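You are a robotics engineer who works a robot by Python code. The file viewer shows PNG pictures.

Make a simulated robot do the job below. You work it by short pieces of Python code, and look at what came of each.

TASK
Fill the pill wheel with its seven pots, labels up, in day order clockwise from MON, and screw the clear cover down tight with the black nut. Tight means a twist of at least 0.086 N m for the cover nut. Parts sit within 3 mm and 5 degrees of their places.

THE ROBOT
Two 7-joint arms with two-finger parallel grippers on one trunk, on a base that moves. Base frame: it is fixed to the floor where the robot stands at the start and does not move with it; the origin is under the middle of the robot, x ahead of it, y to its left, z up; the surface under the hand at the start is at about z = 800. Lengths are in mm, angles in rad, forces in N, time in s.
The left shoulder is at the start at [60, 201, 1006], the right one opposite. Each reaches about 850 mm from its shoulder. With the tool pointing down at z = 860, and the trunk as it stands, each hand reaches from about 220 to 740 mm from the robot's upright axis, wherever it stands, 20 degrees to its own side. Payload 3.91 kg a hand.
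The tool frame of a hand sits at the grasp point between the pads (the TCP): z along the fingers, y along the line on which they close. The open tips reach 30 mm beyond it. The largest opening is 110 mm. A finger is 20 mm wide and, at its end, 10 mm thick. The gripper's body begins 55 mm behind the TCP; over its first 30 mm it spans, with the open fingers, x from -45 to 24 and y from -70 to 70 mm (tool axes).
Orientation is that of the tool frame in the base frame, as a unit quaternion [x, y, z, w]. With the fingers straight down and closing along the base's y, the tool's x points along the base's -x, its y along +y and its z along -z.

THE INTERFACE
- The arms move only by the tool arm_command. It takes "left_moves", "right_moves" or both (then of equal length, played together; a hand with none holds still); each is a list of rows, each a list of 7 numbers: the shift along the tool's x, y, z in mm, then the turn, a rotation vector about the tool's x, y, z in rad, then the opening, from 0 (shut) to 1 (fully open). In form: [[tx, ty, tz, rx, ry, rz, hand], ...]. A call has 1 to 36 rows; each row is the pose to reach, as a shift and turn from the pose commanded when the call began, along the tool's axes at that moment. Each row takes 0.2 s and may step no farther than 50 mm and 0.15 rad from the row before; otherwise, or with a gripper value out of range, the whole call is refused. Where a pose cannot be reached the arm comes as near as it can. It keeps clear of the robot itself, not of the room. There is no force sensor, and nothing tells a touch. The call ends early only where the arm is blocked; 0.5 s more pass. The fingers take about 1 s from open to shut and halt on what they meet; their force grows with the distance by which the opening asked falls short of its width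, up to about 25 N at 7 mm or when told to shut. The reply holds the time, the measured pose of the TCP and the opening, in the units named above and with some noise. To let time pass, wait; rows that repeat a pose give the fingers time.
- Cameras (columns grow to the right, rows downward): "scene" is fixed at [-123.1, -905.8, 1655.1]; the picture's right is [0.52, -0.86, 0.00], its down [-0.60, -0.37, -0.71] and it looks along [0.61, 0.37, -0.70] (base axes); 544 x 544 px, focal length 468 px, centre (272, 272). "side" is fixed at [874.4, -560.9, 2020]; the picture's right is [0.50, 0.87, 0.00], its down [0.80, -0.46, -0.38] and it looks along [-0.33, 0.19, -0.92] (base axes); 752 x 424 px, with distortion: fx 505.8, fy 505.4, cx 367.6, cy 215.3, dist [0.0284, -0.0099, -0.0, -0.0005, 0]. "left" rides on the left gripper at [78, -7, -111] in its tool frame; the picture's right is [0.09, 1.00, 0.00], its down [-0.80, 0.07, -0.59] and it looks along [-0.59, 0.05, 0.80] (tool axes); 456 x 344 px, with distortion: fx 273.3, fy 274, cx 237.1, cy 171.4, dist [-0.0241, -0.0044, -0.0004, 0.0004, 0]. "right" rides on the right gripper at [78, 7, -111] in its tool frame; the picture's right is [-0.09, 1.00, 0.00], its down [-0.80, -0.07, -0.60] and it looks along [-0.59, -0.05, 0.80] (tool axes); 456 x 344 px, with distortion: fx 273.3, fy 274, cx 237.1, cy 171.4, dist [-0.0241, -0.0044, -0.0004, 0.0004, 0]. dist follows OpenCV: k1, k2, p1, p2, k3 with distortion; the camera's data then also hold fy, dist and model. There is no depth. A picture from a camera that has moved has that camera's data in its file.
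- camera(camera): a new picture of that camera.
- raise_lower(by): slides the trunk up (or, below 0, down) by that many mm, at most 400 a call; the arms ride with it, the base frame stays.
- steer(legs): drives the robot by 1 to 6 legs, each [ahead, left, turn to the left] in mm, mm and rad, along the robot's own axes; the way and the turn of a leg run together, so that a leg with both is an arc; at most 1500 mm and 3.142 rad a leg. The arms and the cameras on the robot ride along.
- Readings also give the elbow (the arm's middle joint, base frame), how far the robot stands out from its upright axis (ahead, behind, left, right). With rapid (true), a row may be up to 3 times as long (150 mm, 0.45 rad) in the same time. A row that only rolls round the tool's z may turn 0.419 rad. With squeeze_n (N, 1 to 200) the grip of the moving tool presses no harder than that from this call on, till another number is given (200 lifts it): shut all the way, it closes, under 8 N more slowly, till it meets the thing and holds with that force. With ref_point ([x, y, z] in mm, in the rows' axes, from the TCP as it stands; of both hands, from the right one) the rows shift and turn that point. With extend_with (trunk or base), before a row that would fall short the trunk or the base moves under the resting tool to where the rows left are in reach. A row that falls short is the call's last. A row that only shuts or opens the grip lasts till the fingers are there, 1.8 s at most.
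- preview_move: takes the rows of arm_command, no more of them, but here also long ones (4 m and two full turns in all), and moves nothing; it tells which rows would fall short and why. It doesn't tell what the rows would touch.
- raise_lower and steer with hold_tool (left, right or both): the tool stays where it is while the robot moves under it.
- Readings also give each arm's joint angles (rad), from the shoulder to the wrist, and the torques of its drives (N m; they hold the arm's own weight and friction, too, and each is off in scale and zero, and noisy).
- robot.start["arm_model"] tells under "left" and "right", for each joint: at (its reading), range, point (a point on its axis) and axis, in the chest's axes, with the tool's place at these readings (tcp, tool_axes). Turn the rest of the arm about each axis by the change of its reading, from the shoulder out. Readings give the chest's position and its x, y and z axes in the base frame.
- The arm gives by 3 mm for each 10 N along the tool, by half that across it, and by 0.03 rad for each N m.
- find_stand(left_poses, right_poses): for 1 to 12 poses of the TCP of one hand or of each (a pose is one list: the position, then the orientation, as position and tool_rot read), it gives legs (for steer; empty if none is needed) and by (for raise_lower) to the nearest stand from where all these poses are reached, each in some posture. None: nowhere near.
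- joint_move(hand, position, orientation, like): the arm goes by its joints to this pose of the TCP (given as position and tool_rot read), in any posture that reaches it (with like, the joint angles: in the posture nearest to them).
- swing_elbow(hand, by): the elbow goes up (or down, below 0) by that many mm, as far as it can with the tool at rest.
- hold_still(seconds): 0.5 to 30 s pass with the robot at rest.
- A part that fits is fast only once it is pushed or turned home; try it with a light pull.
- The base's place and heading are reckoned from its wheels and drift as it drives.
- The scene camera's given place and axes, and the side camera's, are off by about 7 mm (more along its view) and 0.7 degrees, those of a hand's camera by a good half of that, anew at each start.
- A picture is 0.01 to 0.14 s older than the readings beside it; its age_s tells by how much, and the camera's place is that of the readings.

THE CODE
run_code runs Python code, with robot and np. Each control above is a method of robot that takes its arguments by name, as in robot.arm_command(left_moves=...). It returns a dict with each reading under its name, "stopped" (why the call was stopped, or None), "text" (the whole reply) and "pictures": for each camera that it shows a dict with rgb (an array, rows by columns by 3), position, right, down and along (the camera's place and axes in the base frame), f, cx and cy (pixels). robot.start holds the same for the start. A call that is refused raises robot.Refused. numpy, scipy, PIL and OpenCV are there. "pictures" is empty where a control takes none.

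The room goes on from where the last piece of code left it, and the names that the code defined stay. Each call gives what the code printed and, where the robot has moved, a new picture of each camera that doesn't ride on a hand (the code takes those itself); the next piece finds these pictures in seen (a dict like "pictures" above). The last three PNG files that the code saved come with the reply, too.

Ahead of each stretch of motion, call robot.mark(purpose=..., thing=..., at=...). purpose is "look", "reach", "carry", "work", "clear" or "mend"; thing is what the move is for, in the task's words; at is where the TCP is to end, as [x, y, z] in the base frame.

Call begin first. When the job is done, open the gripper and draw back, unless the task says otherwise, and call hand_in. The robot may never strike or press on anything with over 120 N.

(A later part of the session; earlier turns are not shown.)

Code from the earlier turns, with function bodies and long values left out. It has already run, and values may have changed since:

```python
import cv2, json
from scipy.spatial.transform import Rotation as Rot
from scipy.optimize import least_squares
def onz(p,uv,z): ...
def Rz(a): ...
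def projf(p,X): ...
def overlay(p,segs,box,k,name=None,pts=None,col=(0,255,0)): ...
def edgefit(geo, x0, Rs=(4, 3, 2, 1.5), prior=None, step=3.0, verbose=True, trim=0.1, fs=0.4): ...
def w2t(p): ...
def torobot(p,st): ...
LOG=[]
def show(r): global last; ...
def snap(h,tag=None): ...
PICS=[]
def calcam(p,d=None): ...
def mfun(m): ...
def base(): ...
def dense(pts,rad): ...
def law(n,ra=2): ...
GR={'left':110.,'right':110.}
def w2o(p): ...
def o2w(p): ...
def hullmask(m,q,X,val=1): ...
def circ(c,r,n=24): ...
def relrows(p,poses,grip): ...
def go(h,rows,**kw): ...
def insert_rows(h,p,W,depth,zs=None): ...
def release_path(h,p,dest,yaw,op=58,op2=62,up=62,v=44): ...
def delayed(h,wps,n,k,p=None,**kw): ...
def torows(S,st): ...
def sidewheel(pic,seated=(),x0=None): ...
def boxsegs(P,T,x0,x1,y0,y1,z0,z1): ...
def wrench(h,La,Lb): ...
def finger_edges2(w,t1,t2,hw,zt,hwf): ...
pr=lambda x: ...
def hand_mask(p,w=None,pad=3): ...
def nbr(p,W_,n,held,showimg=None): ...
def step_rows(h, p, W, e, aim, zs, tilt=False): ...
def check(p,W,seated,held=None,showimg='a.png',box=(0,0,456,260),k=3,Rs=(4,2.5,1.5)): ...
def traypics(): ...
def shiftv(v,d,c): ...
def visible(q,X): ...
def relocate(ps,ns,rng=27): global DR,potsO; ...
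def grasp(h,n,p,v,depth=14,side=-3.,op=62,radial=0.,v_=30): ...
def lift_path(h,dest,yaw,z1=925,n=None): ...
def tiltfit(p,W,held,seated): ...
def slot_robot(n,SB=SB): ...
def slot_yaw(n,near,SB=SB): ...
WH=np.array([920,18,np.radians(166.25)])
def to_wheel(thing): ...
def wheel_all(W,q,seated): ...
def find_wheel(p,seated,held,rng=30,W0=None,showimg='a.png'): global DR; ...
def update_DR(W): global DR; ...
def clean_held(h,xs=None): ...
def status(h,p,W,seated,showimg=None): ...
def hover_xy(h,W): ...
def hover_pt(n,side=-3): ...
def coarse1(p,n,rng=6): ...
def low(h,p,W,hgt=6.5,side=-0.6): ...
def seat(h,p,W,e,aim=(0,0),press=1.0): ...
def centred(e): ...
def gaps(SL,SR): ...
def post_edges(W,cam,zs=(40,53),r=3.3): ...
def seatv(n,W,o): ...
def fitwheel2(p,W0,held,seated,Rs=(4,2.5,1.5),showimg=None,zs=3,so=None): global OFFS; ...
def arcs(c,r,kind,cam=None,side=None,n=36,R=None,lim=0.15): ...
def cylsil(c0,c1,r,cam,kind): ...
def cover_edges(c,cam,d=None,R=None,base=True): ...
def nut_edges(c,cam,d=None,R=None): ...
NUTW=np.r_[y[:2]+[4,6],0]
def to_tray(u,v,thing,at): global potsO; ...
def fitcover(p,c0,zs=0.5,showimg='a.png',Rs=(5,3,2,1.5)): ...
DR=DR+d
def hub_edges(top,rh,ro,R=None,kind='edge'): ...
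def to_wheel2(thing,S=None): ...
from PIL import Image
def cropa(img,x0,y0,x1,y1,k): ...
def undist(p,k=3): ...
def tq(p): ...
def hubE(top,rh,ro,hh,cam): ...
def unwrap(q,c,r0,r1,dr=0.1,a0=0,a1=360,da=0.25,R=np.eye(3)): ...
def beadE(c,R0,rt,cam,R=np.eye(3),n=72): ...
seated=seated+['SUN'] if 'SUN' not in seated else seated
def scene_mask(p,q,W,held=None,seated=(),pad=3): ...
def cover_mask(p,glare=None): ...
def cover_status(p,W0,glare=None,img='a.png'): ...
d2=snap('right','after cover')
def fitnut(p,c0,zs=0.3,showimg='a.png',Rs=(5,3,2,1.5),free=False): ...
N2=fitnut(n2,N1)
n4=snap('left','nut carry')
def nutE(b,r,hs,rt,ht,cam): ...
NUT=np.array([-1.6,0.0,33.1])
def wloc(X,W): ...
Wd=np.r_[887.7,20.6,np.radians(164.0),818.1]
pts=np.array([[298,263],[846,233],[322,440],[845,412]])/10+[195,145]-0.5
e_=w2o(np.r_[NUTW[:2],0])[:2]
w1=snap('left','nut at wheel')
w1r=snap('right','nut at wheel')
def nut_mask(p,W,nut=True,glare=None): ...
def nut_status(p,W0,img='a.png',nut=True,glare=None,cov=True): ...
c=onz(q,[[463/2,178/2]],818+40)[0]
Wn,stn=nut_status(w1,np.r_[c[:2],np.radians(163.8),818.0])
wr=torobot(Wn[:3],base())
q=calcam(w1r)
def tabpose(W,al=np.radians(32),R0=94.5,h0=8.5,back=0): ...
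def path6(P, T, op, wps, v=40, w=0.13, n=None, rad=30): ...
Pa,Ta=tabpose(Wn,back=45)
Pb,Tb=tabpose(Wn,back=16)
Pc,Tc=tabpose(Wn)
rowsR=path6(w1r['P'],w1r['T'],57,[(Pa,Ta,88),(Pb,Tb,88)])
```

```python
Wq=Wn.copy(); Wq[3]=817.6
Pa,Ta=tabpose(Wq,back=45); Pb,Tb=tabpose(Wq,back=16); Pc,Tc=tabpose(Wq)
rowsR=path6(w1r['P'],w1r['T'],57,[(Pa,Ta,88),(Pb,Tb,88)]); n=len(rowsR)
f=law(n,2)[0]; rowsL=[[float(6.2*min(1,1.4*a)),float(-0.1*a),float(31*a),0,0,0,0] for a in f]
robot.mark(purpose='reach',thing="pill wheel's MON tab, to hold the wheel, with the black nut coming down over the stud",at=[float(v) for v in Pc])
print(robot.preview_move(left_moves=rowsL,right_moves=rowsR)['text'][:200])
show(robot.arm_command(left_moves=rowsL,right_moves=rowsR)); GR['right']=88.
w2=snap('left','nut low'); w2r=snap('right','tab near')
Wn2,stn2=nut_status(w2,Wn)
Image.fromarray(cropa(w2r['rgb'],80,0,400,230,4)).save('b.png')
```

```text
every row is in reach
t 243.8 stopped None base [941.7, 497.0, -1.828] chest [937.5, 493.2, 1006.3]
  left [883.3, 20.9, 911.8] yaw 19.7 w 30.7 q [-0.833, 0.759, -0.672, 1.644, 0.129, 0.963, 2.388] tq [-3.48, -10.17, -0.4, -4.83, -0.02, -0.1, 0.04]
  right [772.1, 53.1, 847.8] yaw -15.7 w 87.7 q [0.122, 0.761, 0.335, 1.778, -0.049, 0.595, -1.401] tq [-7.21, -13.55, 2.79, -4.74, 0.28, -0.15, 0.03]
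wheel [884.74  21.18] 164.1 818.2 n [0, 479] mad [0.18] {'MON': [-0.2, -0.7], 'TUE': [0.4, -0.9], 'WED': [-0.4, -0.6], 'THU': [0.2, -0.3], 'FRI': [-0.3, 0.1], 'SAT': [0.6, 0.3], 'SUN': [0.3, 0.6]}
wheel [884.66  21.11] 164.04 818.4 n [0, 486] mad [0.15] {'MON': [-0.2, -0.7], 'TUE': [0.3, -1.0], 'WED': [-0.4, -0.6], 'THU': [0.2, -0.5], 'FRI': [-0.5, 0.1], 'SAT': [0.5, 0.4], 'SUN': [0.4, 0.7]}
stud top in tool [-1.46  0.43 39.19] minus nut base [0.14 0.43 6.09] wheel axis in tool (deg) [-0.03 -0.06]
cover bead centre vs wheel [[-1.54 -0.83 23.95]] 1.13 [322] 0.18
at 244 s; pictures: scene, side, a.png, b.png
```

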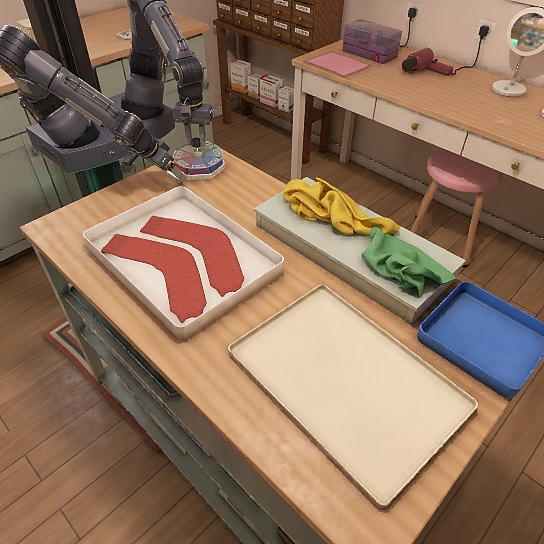

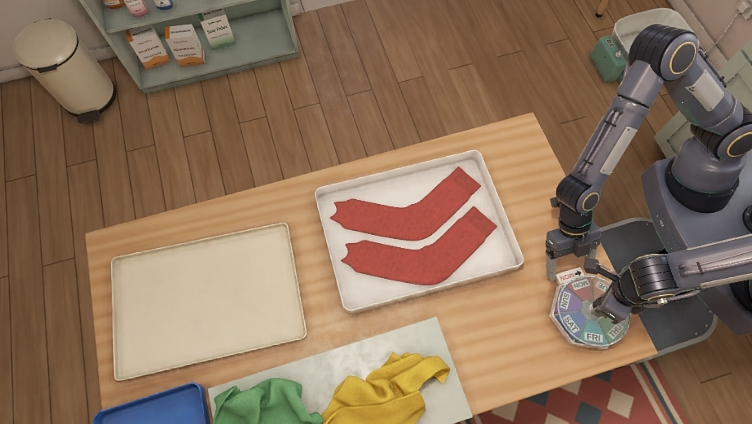

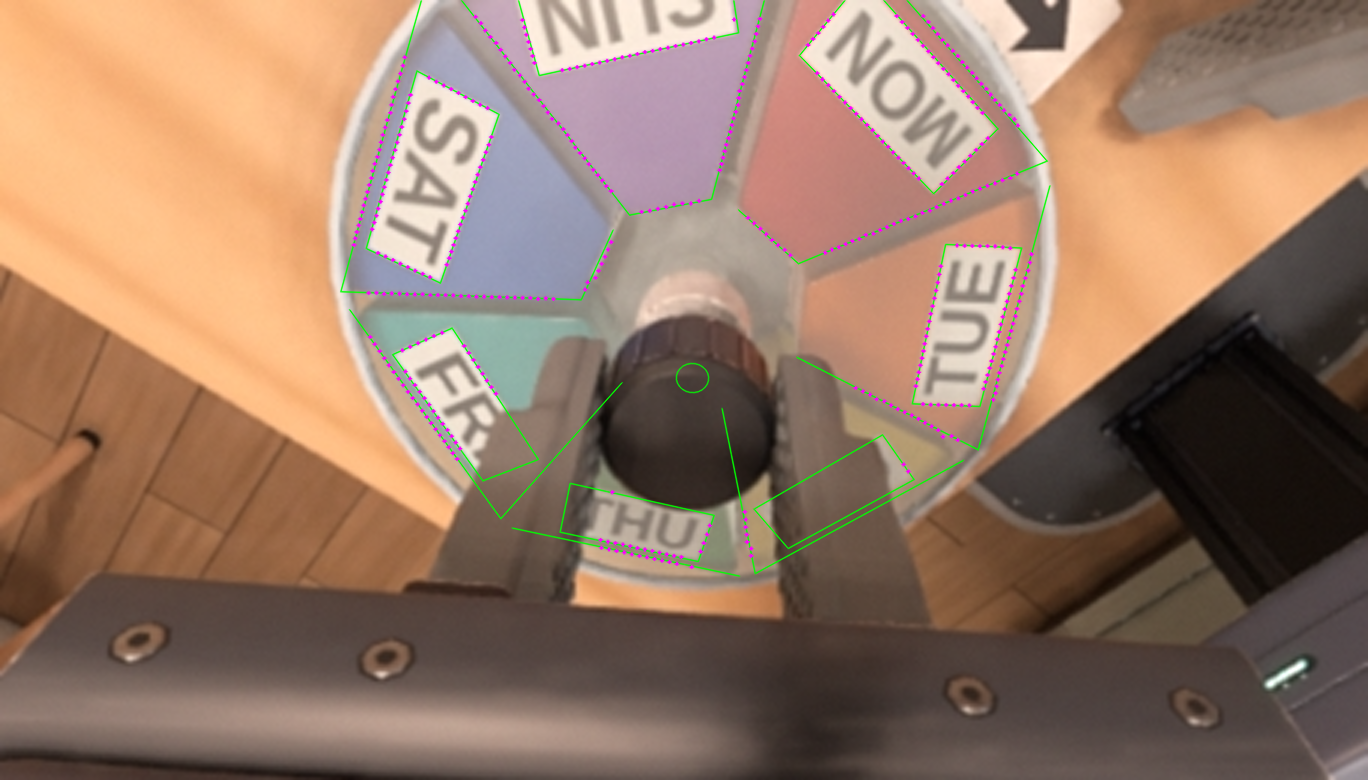

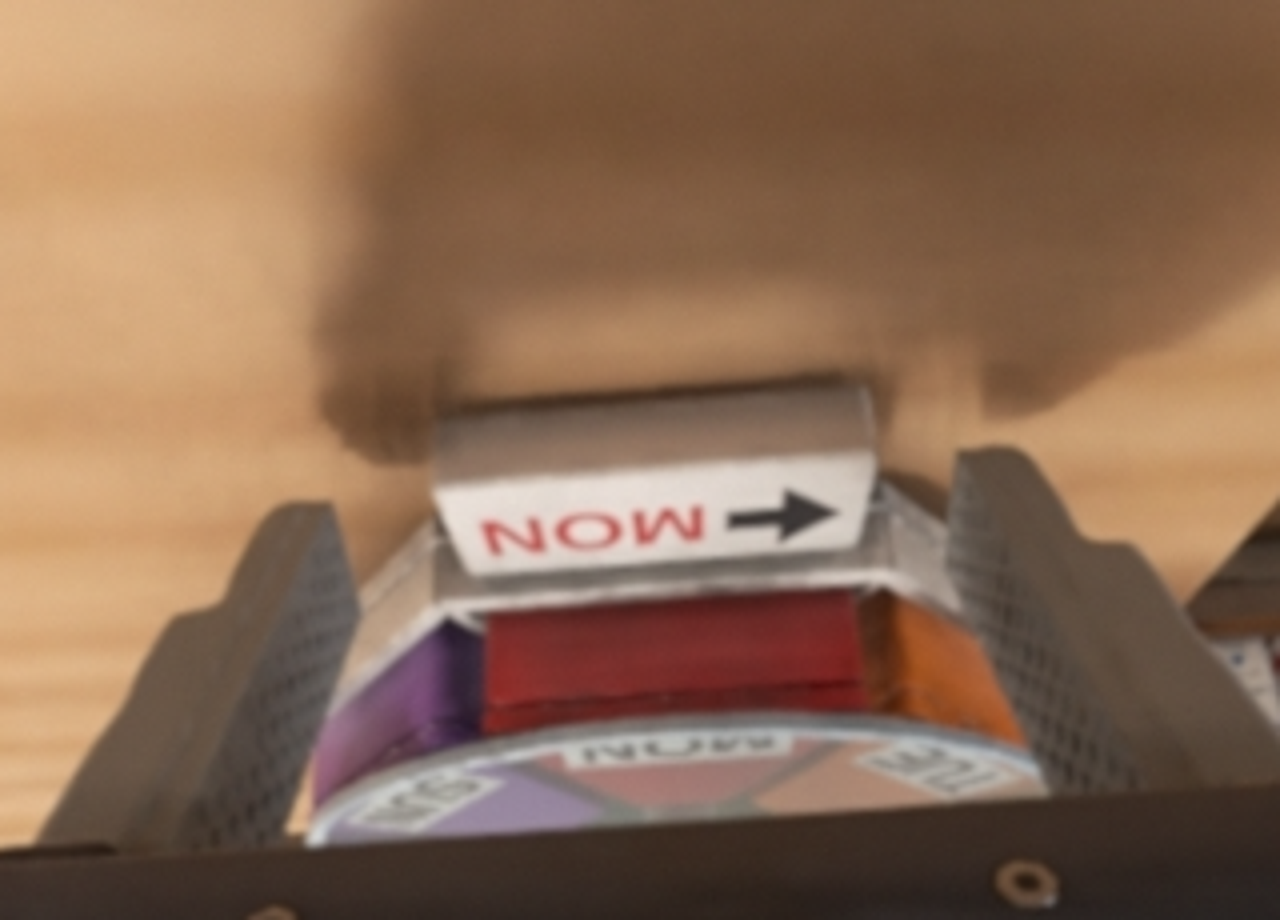

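```python
def tabE(W,d):
    ro,hw,zt,zb=d; R=Rz(W[2]); o=np.r_[W[:2],W[3]]; L=lambda *a:o+R@np.array(a,float)
    mid=L(95,0,zt)[None]; side=L(ro,0,(zt+zb)/2)[None]
    E=[(L(ro,-hw,zt),L(ro,hw,zt),('lum',1,mid)),(L(80.3,-hw,zt),L(80.3,hw,zt),('lum',1,mid)),(L(ro,hw,zt),L(80.3,hw,zt),('lum',1,mid)),(L(ro,-hw,zt),L(80.3,-hw,zt),('lum',1,mid)),
       (L(ro,-hw,zb),L(ro,hw,zb),('lum',1,side))]
    w=L(78,0,0)[None]
    E+=[(L(80.3,-36,0),L(80.3,36,0),('lum',1,w)),(L(76.3,-30,0),L(76.3,30,0),('lum',1,w))]
    return E
q=calcam(w2r); uv=np.array([[436,489],[875,452],[470,577],[858,545],[441,418],[866,385]])/4+[80,0]-0.375
def tabpts(x):
    R=Rz(x[2]); ro,hw,zt=x[4:7]
    return np.r_[x[:2],x[3]]+np.array([[ro,hw,zt],[ro,-hw,zt],[80.3,hw,zt],[80.3,-hw,zt],[ro,hw,-18],[ro,-hw,-18]])@R.T
sol=least_squares(lambda x:np.r_[(projf(q,tabpts(x))-uv).ravel(),(x[3]-817.8)*0.5,(x[4]-107.7)*0.5,(x[5]-32.5)*1,(x[6]+5)*0.3],np.r_[Wn2,107.7,32.5,-5]); x=sol.x
print(x,np.degrees(x[2]),sol.fun.round(2))
g=lambda x:[(q,tabE(x[:4],[x[4],x[5],x[6],-18]),None)]
x2,info=edgefit(g,x,Rs=(2,1.5),step=2,prior=lambda x:np.r_[(x[3]-817.8)*0.5,(x[4]-107.7)*0.5,(x[5]-32.5)*1,(x[6]+5)*0.3]); print(x2,np.degrees(x2[2]))
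overlay(q,[(e[0],e[1]) for e in g(x2)[0][1]],(150,70,330,200),7,'a.png',pts=info['M'][0][2])
for xx in (x,x2):
    Pc,Tc=tabpose(xx[:4]); print(np.round(relrows(w2r,[(Pc,Tc)],88),3))
print(w2r['P'])
```

```text
[888.67  21.84   2.87 818.42 107.81  32.97  -5.32] 164.36134424762497 [ 0.04  0.08  0.47  0.53  0.93 -0.71 -0.68  0.07 -0.75  0.25 -0.01 -0.4   0.31  0.05  0.47 -0.1 ]
n [210] mad [0.42]
[894.17  19.72   2.87 815.36 109.49  34.73  -5.4 ] 164.29297001561918
[[-2.27  1.98 17.42 -0.   -0.    0.    0.8 ]]
[[-5.65  1.56 23.12 -0.   -0.    0.    0.8 ]]
[771.12  52.74 847.96]
at 244 s; pictures: a.png
```

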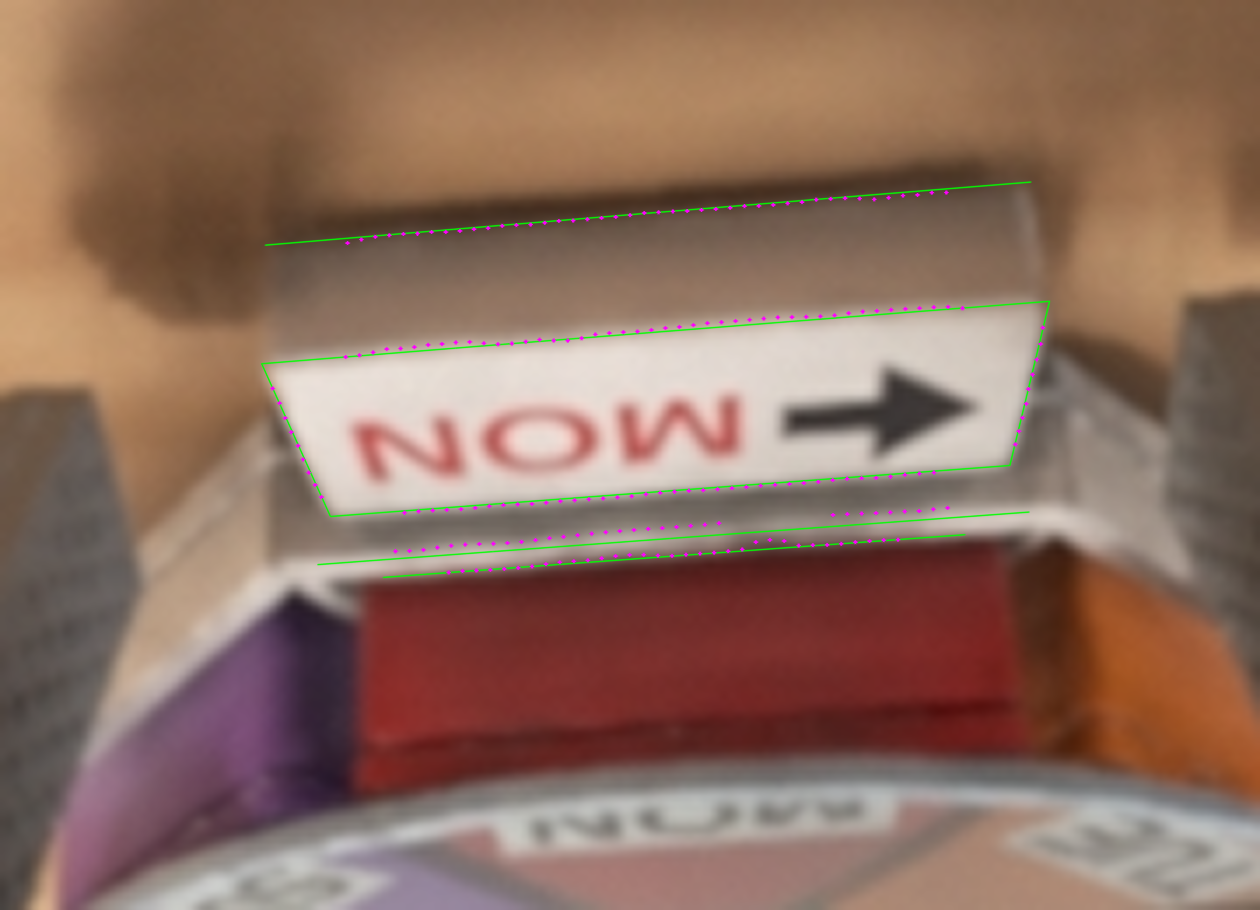

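```python
d=np.array([-1.3,1.85,16.5])
show(robot.arm_command(right_moves=[[*(d*[0.6,0.7,0.45]).tolist(),0,0,0,84/110],[*d.tolist(),0,0,0,78/110],[*d.tolist(),0,0,0,0]],squeeze_n=16)); GR['right']=0.
print(wrench('right',LOG[-2],LOG[-1]))
w3=snap('left','tab held'); w3r=snap('right','tab held')
Wn3,stn3=nut_status(w3,Wn2)
Image.fromarray(cropa(w3r['rgb'],80,0,400,230,4)).save('b.png')
rows=[[0,0,0,0,0,0.4*k,0] for k in range(1,15)]
print(robot.preview_move(left_moves=rows)['text'][:500])
```

```text
t 245.3 stopped None base [941.7, 497.0, -1.828] chest [937.5, 492.9, 1006.3]
  left [884.1, 20.6, 911.4] yaw 19.7 w 30.7 q [-0.831, 0.759, -0.672, 1.646, 0.129, 0.962, 2.386] tq [-3.6, -10.29, -0.7, -4.81, -0.04, -0.13, 0.03]
  right [782.8, 51.5, 833.7] yaw -15.9 w 66.2 q [0.105, 0.798, 0.326, 1.784, -0.056, 0.553, -1.389] tq [-7.25, -13.71, 2.91, -3.26, 0.29, 0.31, 0.01]
(array([-0.5 , -4.99,  1.92]), array([-0.56,  0.07,  0.02]), array([2.21, 1.39, 1.42, 0.34, 0.4 , 0.25]))
wheel [884.01  22.33] 163.71 818.8 n [0, 489] mad [0.18] {'MON': [-0.2, -0.7], 'TUE': [0.4, -0.9], 'WED': [-0.4, -0.6], 'THU': [0.2, -0.3], 'FRI': [-0.3, 0.1], 'SAT': [0.7, 0.3], 'SUN': [0.3, 0.6]}
wheel [883.93  22.26] 163.65 819.0 n [0, 488] mad [0.15] {'MON': [-0.2, -0.7], 'TUE': [0.3, -1.0], 'WED': [-0.4, -0.6], 'THU': [0.1, -0.5], 'FRI': [-0.6, 0.1], 'SAT': [0.5, 0.4], 'SUN': [0.4, 0.7]}
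stud top in tool [-0.81  1.23 38.56] minus nut base [0.79 1.23 5.46] wheel axis in tool (deg) [ 0.07 -0.06]
cover bead centre vs wheel [[-1.44 -0.81 23.89]] 1.18 [340] 0.2
every row is in reach
at 245 s; pictures: scene, side, a.png, b.png
```

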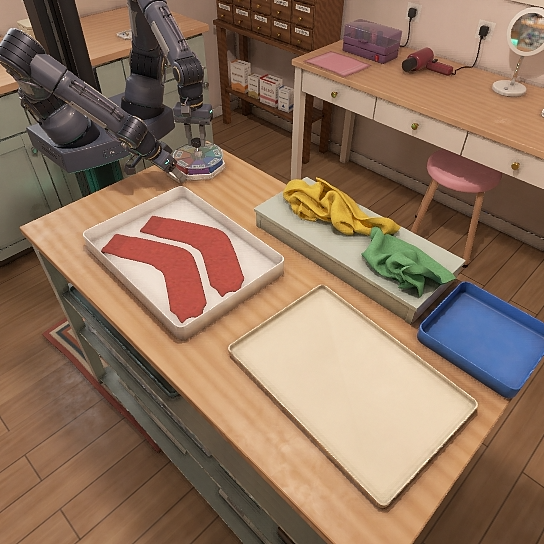

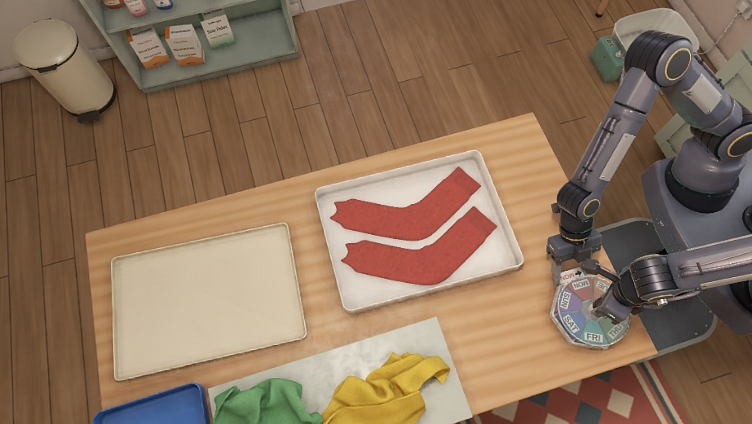

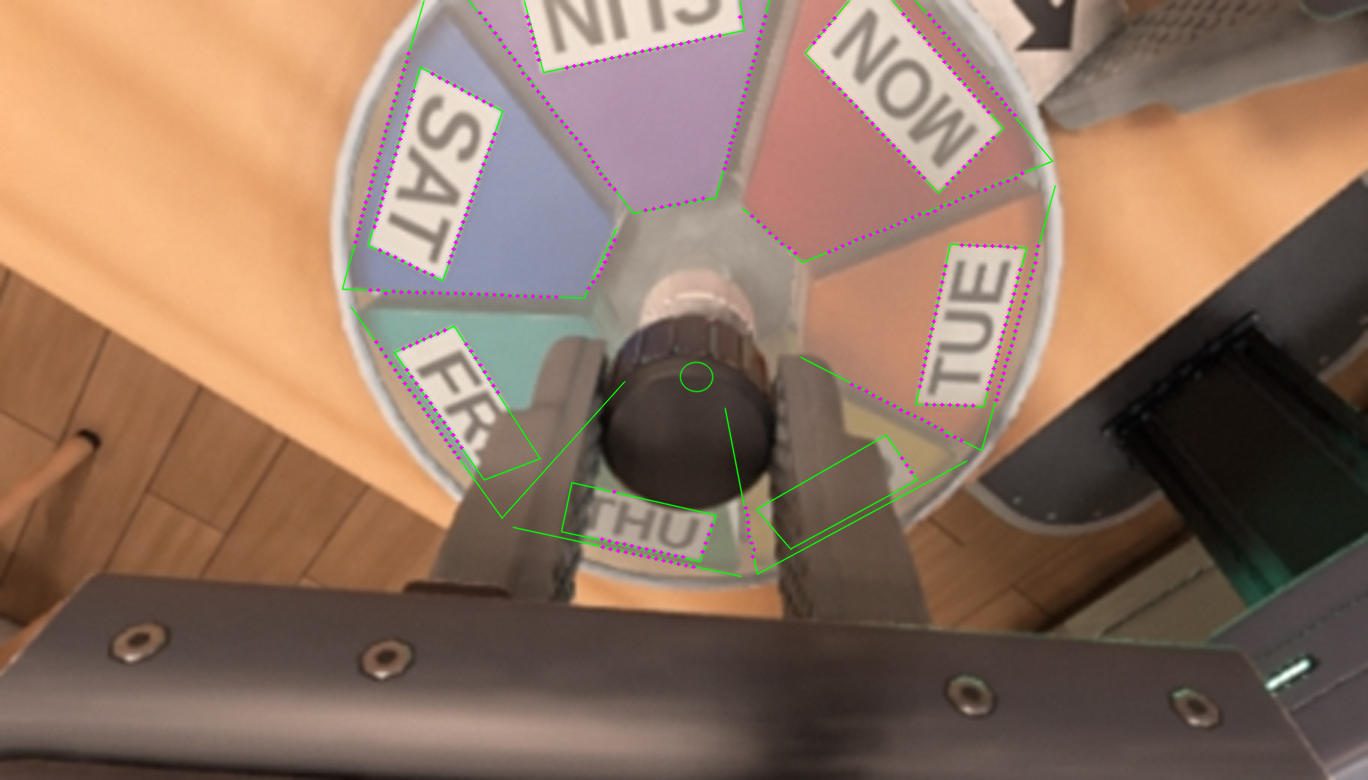

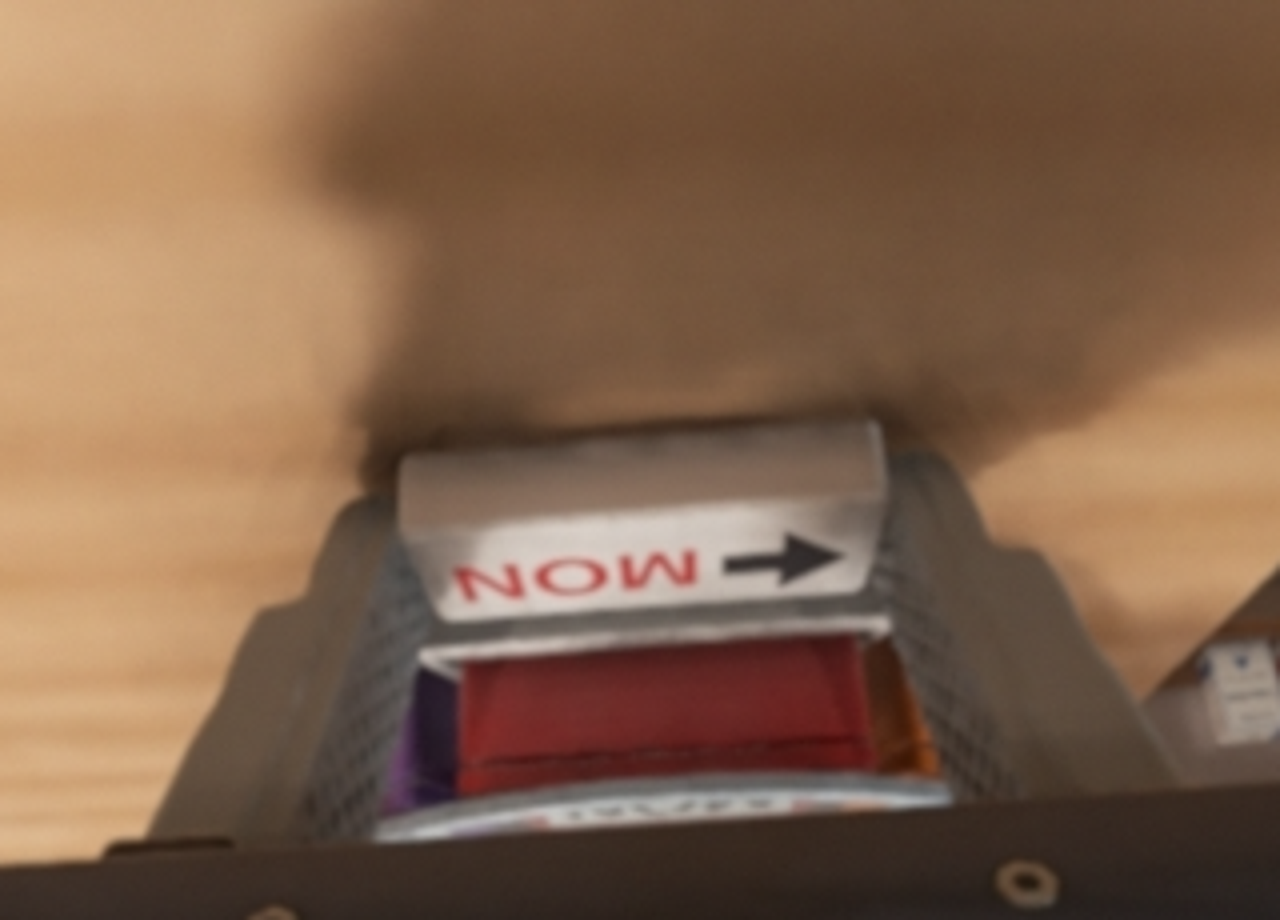

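```python
robot.mark(purpose='carry',thing='black nut onto the stud',at=[float(w3['P'][0]),float(w3['P'][1]),895.])
go('left',[[0.75,1.1,z,0,0,0,0] for z in (2.0,4.0,7.0,9.8)])
print(wrench('left',LOG[-2],LOG[-1]))
w4=snap('left','nut entering')
Wn4,stn4=nut_status(w4,Wn3,cov=False)
def nutfit_tool(p,img=None):
    q=tq(p); mf=mfun(hand_mask(p,pad=1))
    g=lambda x:[(q,nutE([x[0],x[1],x[2]],16.19,17.1,13.7,17.27,q['position'])[:144],mf)]
    x,info=edgefit(g,NUT,Rs=(3,2,1.5),step=1.5,verbose=False,prior=lambda x:[(x[0]-NUT[0])*0.5])
    print('nut in tool',x,[len(r) for r in info['rs']],np.median(abs(info['rs'][0])).round(2))
    if img: overlay(q,[(e[0],e[1]) for e in g(x)[0][1] if e[2]],(185,85,275,180),9,img,pts=info['M'][0][2])
    return x
nutfit_tool(n4); nutfit_tool(w3); nutfit_tool(w4,'b.png')
```

```text
t 246.4 stopped None base [941.7, 497.0, -1.828] chest [937.6, 492.9, 1006.3]
  left [883.7, 23.7, 903.0] yaw 19.7 w 30.7 q [-0.826, 0.773, -0.667, 1.655, 0.134, 0.939, 2.384] tq [-3.64, -9.67, -0.49, -4.79, 0.06, 0.0, 0.02]
  right [782.8, 51.7, 833.7] yaw -15.9 w 66.2 q [0.105, 0.798, 0.326, 1.785, -0.054, 0.552, -1.389] tq [-6.94, -12.87, 3.05, -3.75, 0.3, 0.27, -0.07]
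(array([-1.67,  0.65, -0.94]), array([ 0.32,  0.35, -0.01]), array([2.52, 1.23, 1.31, 0.29, 0.53, 0.05]))
wheel [885.01  22.1 ] 163.67 817.5 n [0, 540] mad [0.21] {'MON': [-0.2, -0.7], 'TUE': [0.4, -0.9], 'WED': [-0.4, -0.6], 'THU': [0.2, -0.3], 'FRI': [-0.3, 0.1], 'SAT': [0.7, 0.3], 'SUN': [0.3, 0.6]}
wheel [884.89  22.04] 163.64 817.8 n [0, 526] mad [0.17] {'MON': [-0.2, -0.6], 'TUE': [0.3, -0.9], 'WED': [-0.3, -0.5], 'THU': [0.2, -0.5], 'FRI': [-0.5, 0.0], 'SAT': [0.5, 0.4], 'SUN': [0.3, 0.6]}
stud top in tool [-1.8  -0.25 30.23] minus nut base [-0.2  -0.25 -2.87] wheel axis in tool (deg) [-0.05 -0.13]
nut in tool [-1.65  0.01 33.11] [95] 0.07
nut in tool [-1.09 -0.02 32.31] [90] 0.18
nut in tool [-1.24 -0.01 32.54] [90] 0.15
at 246 s; pictures: scene, side, a.png, b.png
```

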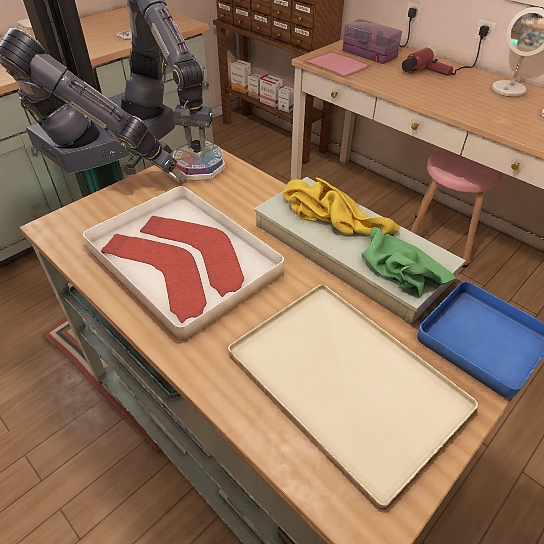

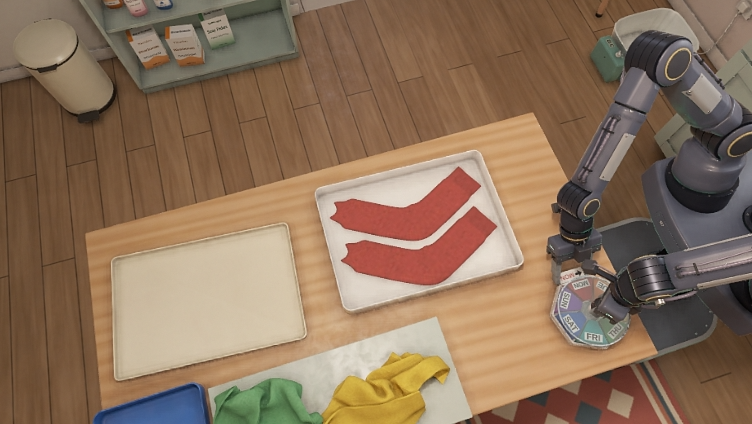

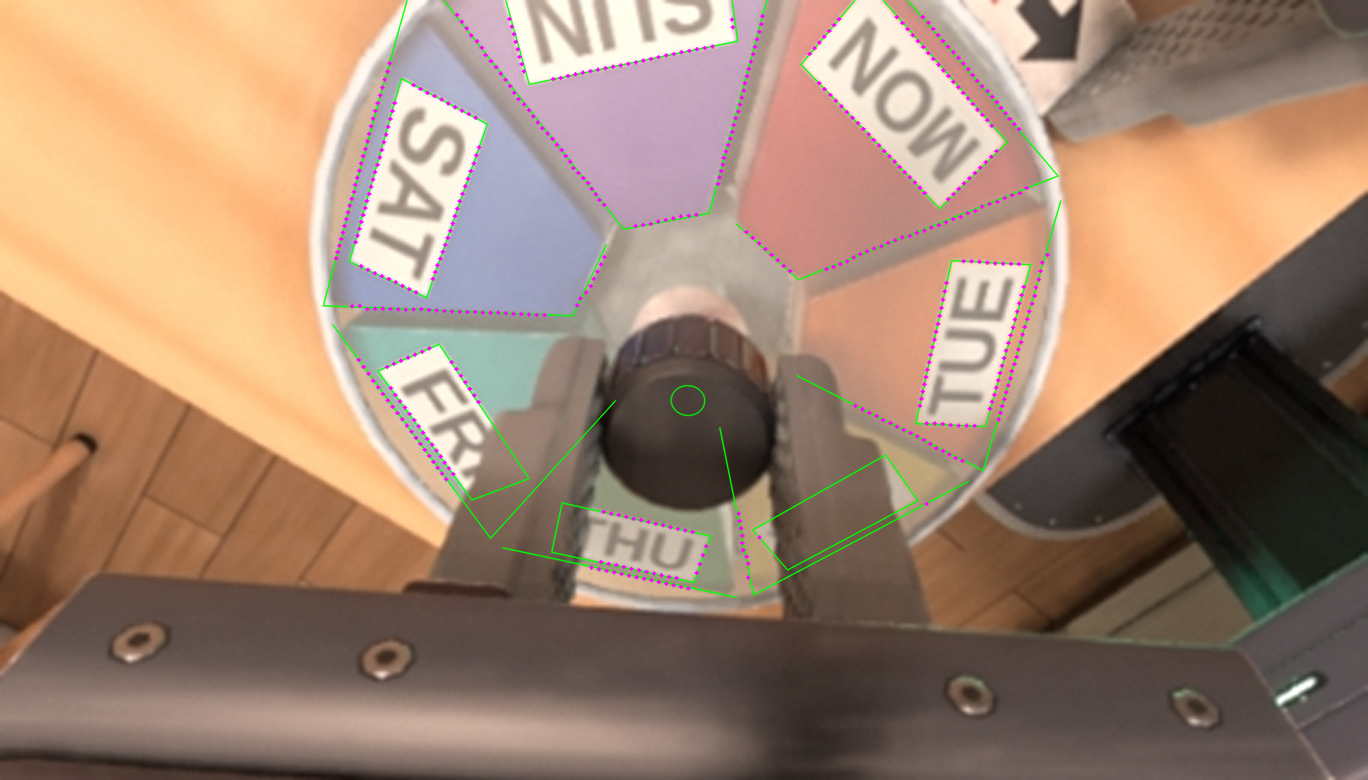

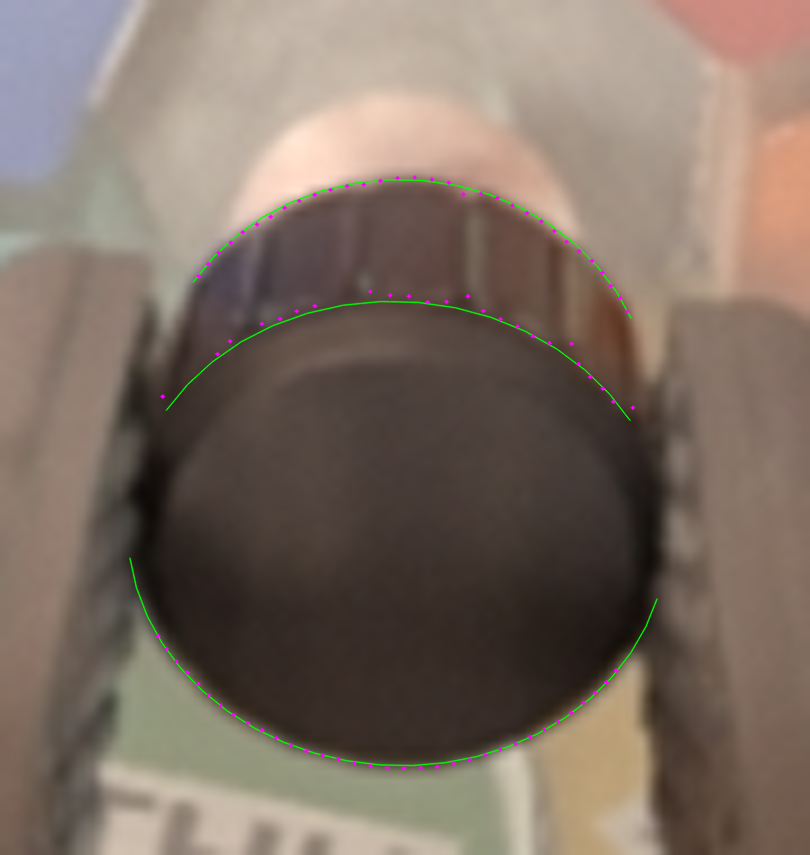

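```python
go('left',[[-0.1,-0.15,z,0,0,0,0] for z in (2.0,4.5,6.0)])
print(wrench('left',LOG[-3],LOG[-1]))
w5=snap('left','nut lower')
Wn5,stn5=nut_status(w5,Wn4,cov=False,img=None); nutfit_tool(w5,'b.png')
```

```text
t 247.1 stopped None base [941.7, 497.0, -1.828] chest [937.6, 492.9, 1006.2]
  left [884.7, 21.3, 897.4] yaw 19.7 w 30.7 q [-0.817, 0.782, -0.661, 1.662, 0.14, 0.925, 2.379] tq [-3.1, -10.82, -0.29, -4.9, 0.0, -0.26, 0.0]
  right [782.8, 51.7, 833.7] yaw -15.9 w 66.2 q [0.103, 0.796, 0.326, 1.785, -0.054, 0.552, -1.388] tq [-6.62, -13.3, 3.08, -3.92, 0.28, 0.24, -0.07]
(array([0.56, 0.08, 0.14]), array([-0.  , -0.28, -0.03]), array([2.51, 1.23, 1.32, 0.29, 0.53, 0.05]))
wheel [885.27  21.54] 163.66 817.6 n [0, 548] mad [0.19] {'MON': [-0.2, -0.7], 'TUE': [0.4, -0.9], 'WED': [-0.4, -0.6], 'THU': [0.2, -0.3], 'FRI': [-0.3, 0.1], 'SAT': [0.6, 0.3], 'SUN': [0.3, 0.7]}
wheel [885.24  21.48] 163.58 817.7 n [0, 544] mad [0.15] {'MON': [-0.1, -0.7], 'TUE': [0.4, -1.0], 'WED': [-0.3, -0.5], 'THU': [0.2, -0.5], 'FRI': [-0.5, 0.0], 'SAT': [0.5, 0.4], 'SUN': [0.4, 0.8]}
stud top in tool [-0.66  0.27 24.09] minus nut base [ 0.94  0.27 -9.01] wheel axis in tool (deg) [-0.08 -0.03]
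nut in tool [-1.33 -0.01 32.72] [86] 0.12
at 247 s; pictures: scene, side, b.png
```

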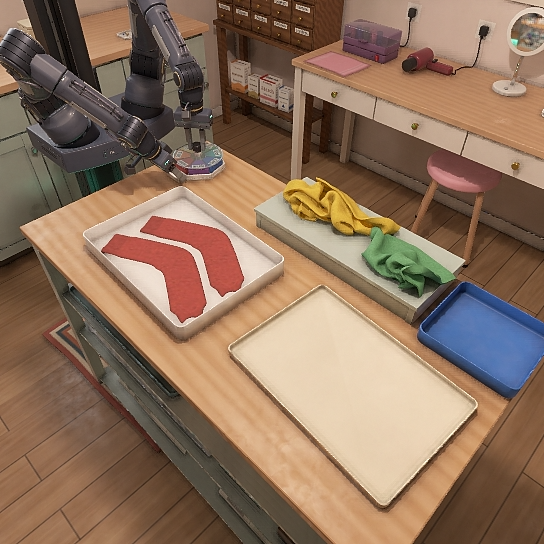

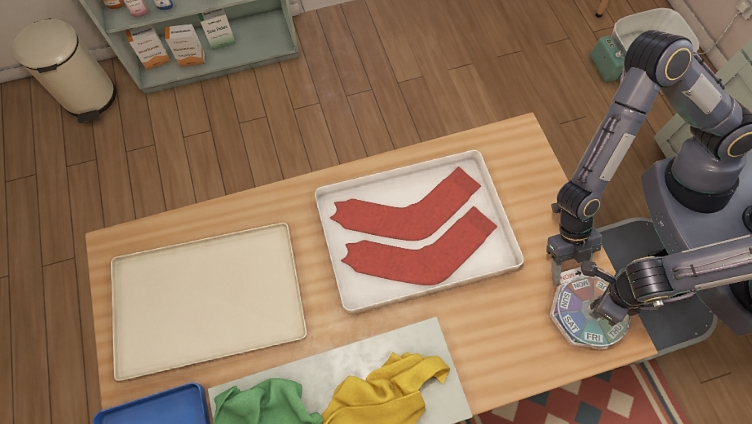

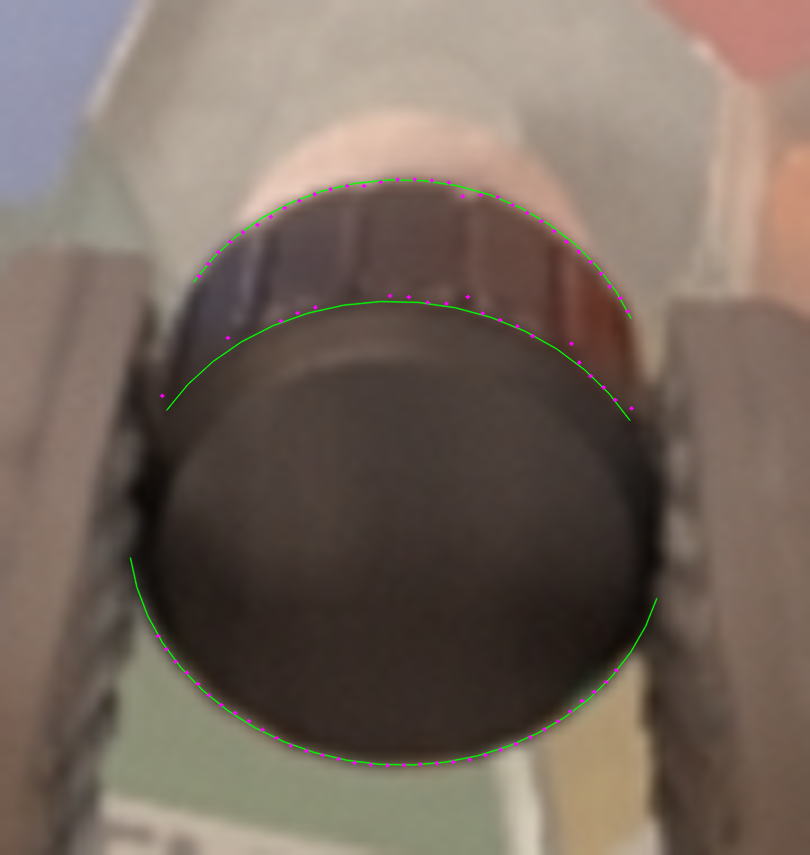

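```python
go('left',[[0.6,0.15,z,0,0,0,0] for z in (2.0,3.8,5.0)])
print(wrench('left',LOG[-4],LOG[-1]))
w6=snap('left','nut on thread')
Wn6,stn6=nut_status(w6,Wn5,cov=False,img=None); nutfit_tool(w6,'b.png')
```

```text
t 247.9 stopped None base [941.8, 497.0, -1.828] chest [937.4, 494.1, 1005.4]
  left [884.7, 22.1, 895.0] yaw 19.7 w 30.7 q [-0.813, 0.787, -0.66, 1.663, 0.143, 0.916, 2.375] tq [-3.41, -8.14, 1.66, -5.17, 0.99, -1.09, 0.01]
  right [782.6, 51.8, 833.7] yaw -16.0 w 66.2 q [0.103, 0.798, 0.325, 1.784, -0.056, 0.552, -1.386] tq [-8.43, -12.99, 3.38, -3.49, 0.36, 0.39, -0.06]
(array([-7.  ,  1.37, -8.19]), array([ 0.58, -0.19, -0.02]), array([2.5 , 1.23, 1.32, 0.29, 0.53, 0.05]))
wheel [884.13  21.29] 163.7 818.6 n [0, 542] mad [0.18] {'MON': [-0.2, -0.7], 'TUE': [0.4, -0.9], 'WED': [-0.4, -0.6], 'THU': [0.2, -0.3], 'FRI': [-0.3, 0.1], 'SAT': [0.6, 0.3], 'SUN': [0.3, 0.7]}
wheel [884.07  21.25] 163.65 818.7 n [0, 546] mad [0.15] {'MON': [-0.1, -0.7], 'TUE': [0.4, -1.0], 'WED': [-0.3, -0.5], 'THU': [0.1, -0.5], 'FRI': [-0.5, 0.0], 'SAT': [0.5, 0.5], 'SUN': [0.3, 0.8]}
stud top in tool [-0.02 -0.02 22.01] minus nut base [  1.58  -0.02 -11.09] wheel axis in tool (deg) [ 0.12 -0.11]
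nut in tool [-1.29 -0.01 32.61] [88] 0.11
at 248 s; pictures: scene, side, b.png
```

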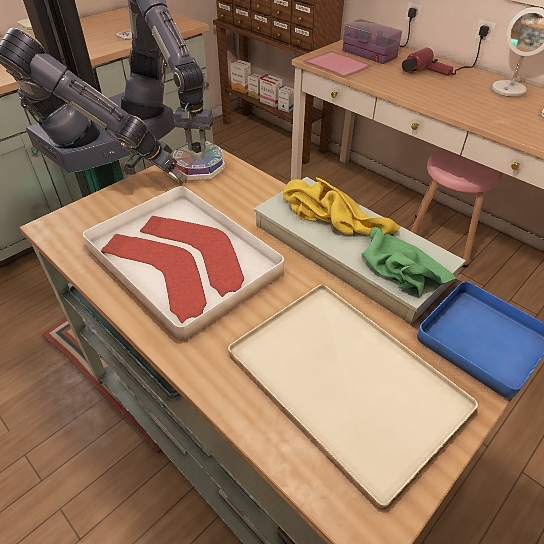

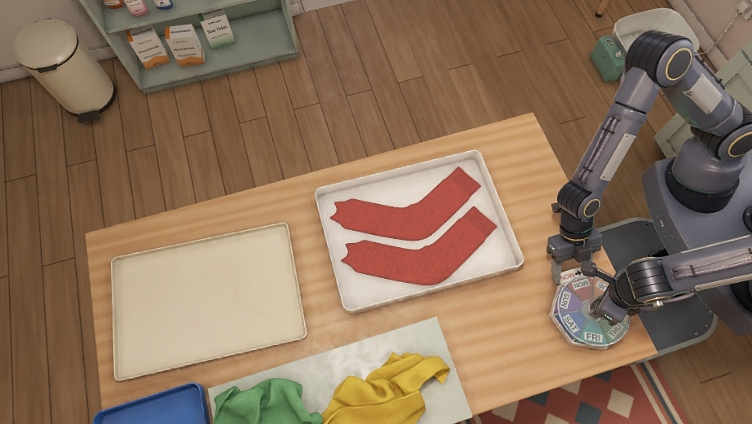

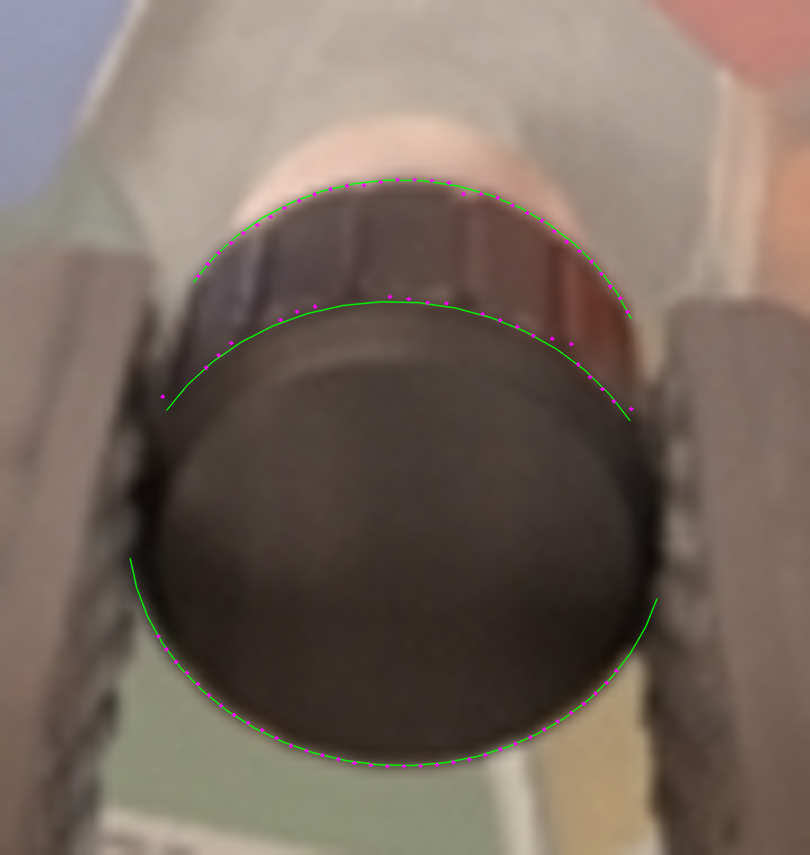

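```python
robot.mark(purpose='work',thing='black nut, screwed clockwise',at=[float(w6['P'][0]),float(w6['P'][1]),892.])
def roll_rows(total,shift=(0,0,0),mx=0.26,first=0.08):
    n=2
    while law(n,2)[1]*mx<total-first: n+=1
    f=law(n,2)[0]
    return [[*map(float,shift),0,0,float(a),0] for a in np.r_[first,first+f*(total-first)]]
rows=roll_rows(np.radians(160),(-0.9,0,0)); print(np.round([r[5] for r in rows],2))
print(robot.preview_move(left_moves=rows)['text'][:200])
go('left',rows,squeeze_n=12)
w7=snap('left','turn 160')
Wn7,stn7=nut_status(w7,Wn6,cov=False,img='a.png'); nutfit_tool(w7,'b.png')
print(wrench('right',LOG[-3],LOG[-1])[:2])
```

```text
[0.08 0.16 0.33 0.57 0.82 1.07 1.31 1.56 1.81 2.05 2.3  2.55 2.71 2.79]
every row is in reach
t 251.1 stopped None base [941.7, 497.0, -1.828] chest [937.3, 493.9, 1005.3]
  left [884.0, 22.3, 893.9] yaw -140.1 w 31.4 q [-0.347, 0.682, 0.019, 1.665, -0.419, 0.963, 0.021] tq [-3.68, -8.88, 2.43, -4.65, 0.05, -0.69, -0.03]
  right [782.6, 51.8, 833.7] yaw -16.2 w 66.2 q [0.105, 0.798, 0.326, 1.785, -0.054, 0.552, -1.388] tq [-8.52, -13.07, 3.7, -4.08, 0.41, 0.3, -0.11]
wheel [884.12  20.87] 163.63 818.1 n [7, 525] mad [0.86, 0.17] {'MON': [-0.2, -0.7], 'TUE': [0.4, -0.9], 'WED': [-0.4, -0.6], 'THU': [0.2, -0.3], 'FRI': [-0.3, 0.1], 'SAT': [0.7, 0.3], 'SUN': [0.3, 0.6]}
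wheel [884.21  20.86] 163.67 818.1 n [6, 516] mad [0.74, 0.13] {'MON': [-0.1, -0.7], 'TUE': [0.4, -0.9], 'WED': [-0.4, -0.4], 'THU': [0.2, -0.3], 'FRI': [-0.4, -0.0], 'SAT': [0.7, 0.3], 'SUN': [0.3, 0.7]}
stud top in tool [-0.45 -0.07 21.54] minus nut base [  1.15  -0.07 -11.56] wheel axis in tool (deg) [-0.09  0.14]
nut in tool [-1.31  0.02 32.58] [93] 0.12
(array([ 3.27,  1.33, -1.35]), array([ 0.38, -0.43,  0.03]))
at 251 s; pictures: scene, side, a.png, b.png
```

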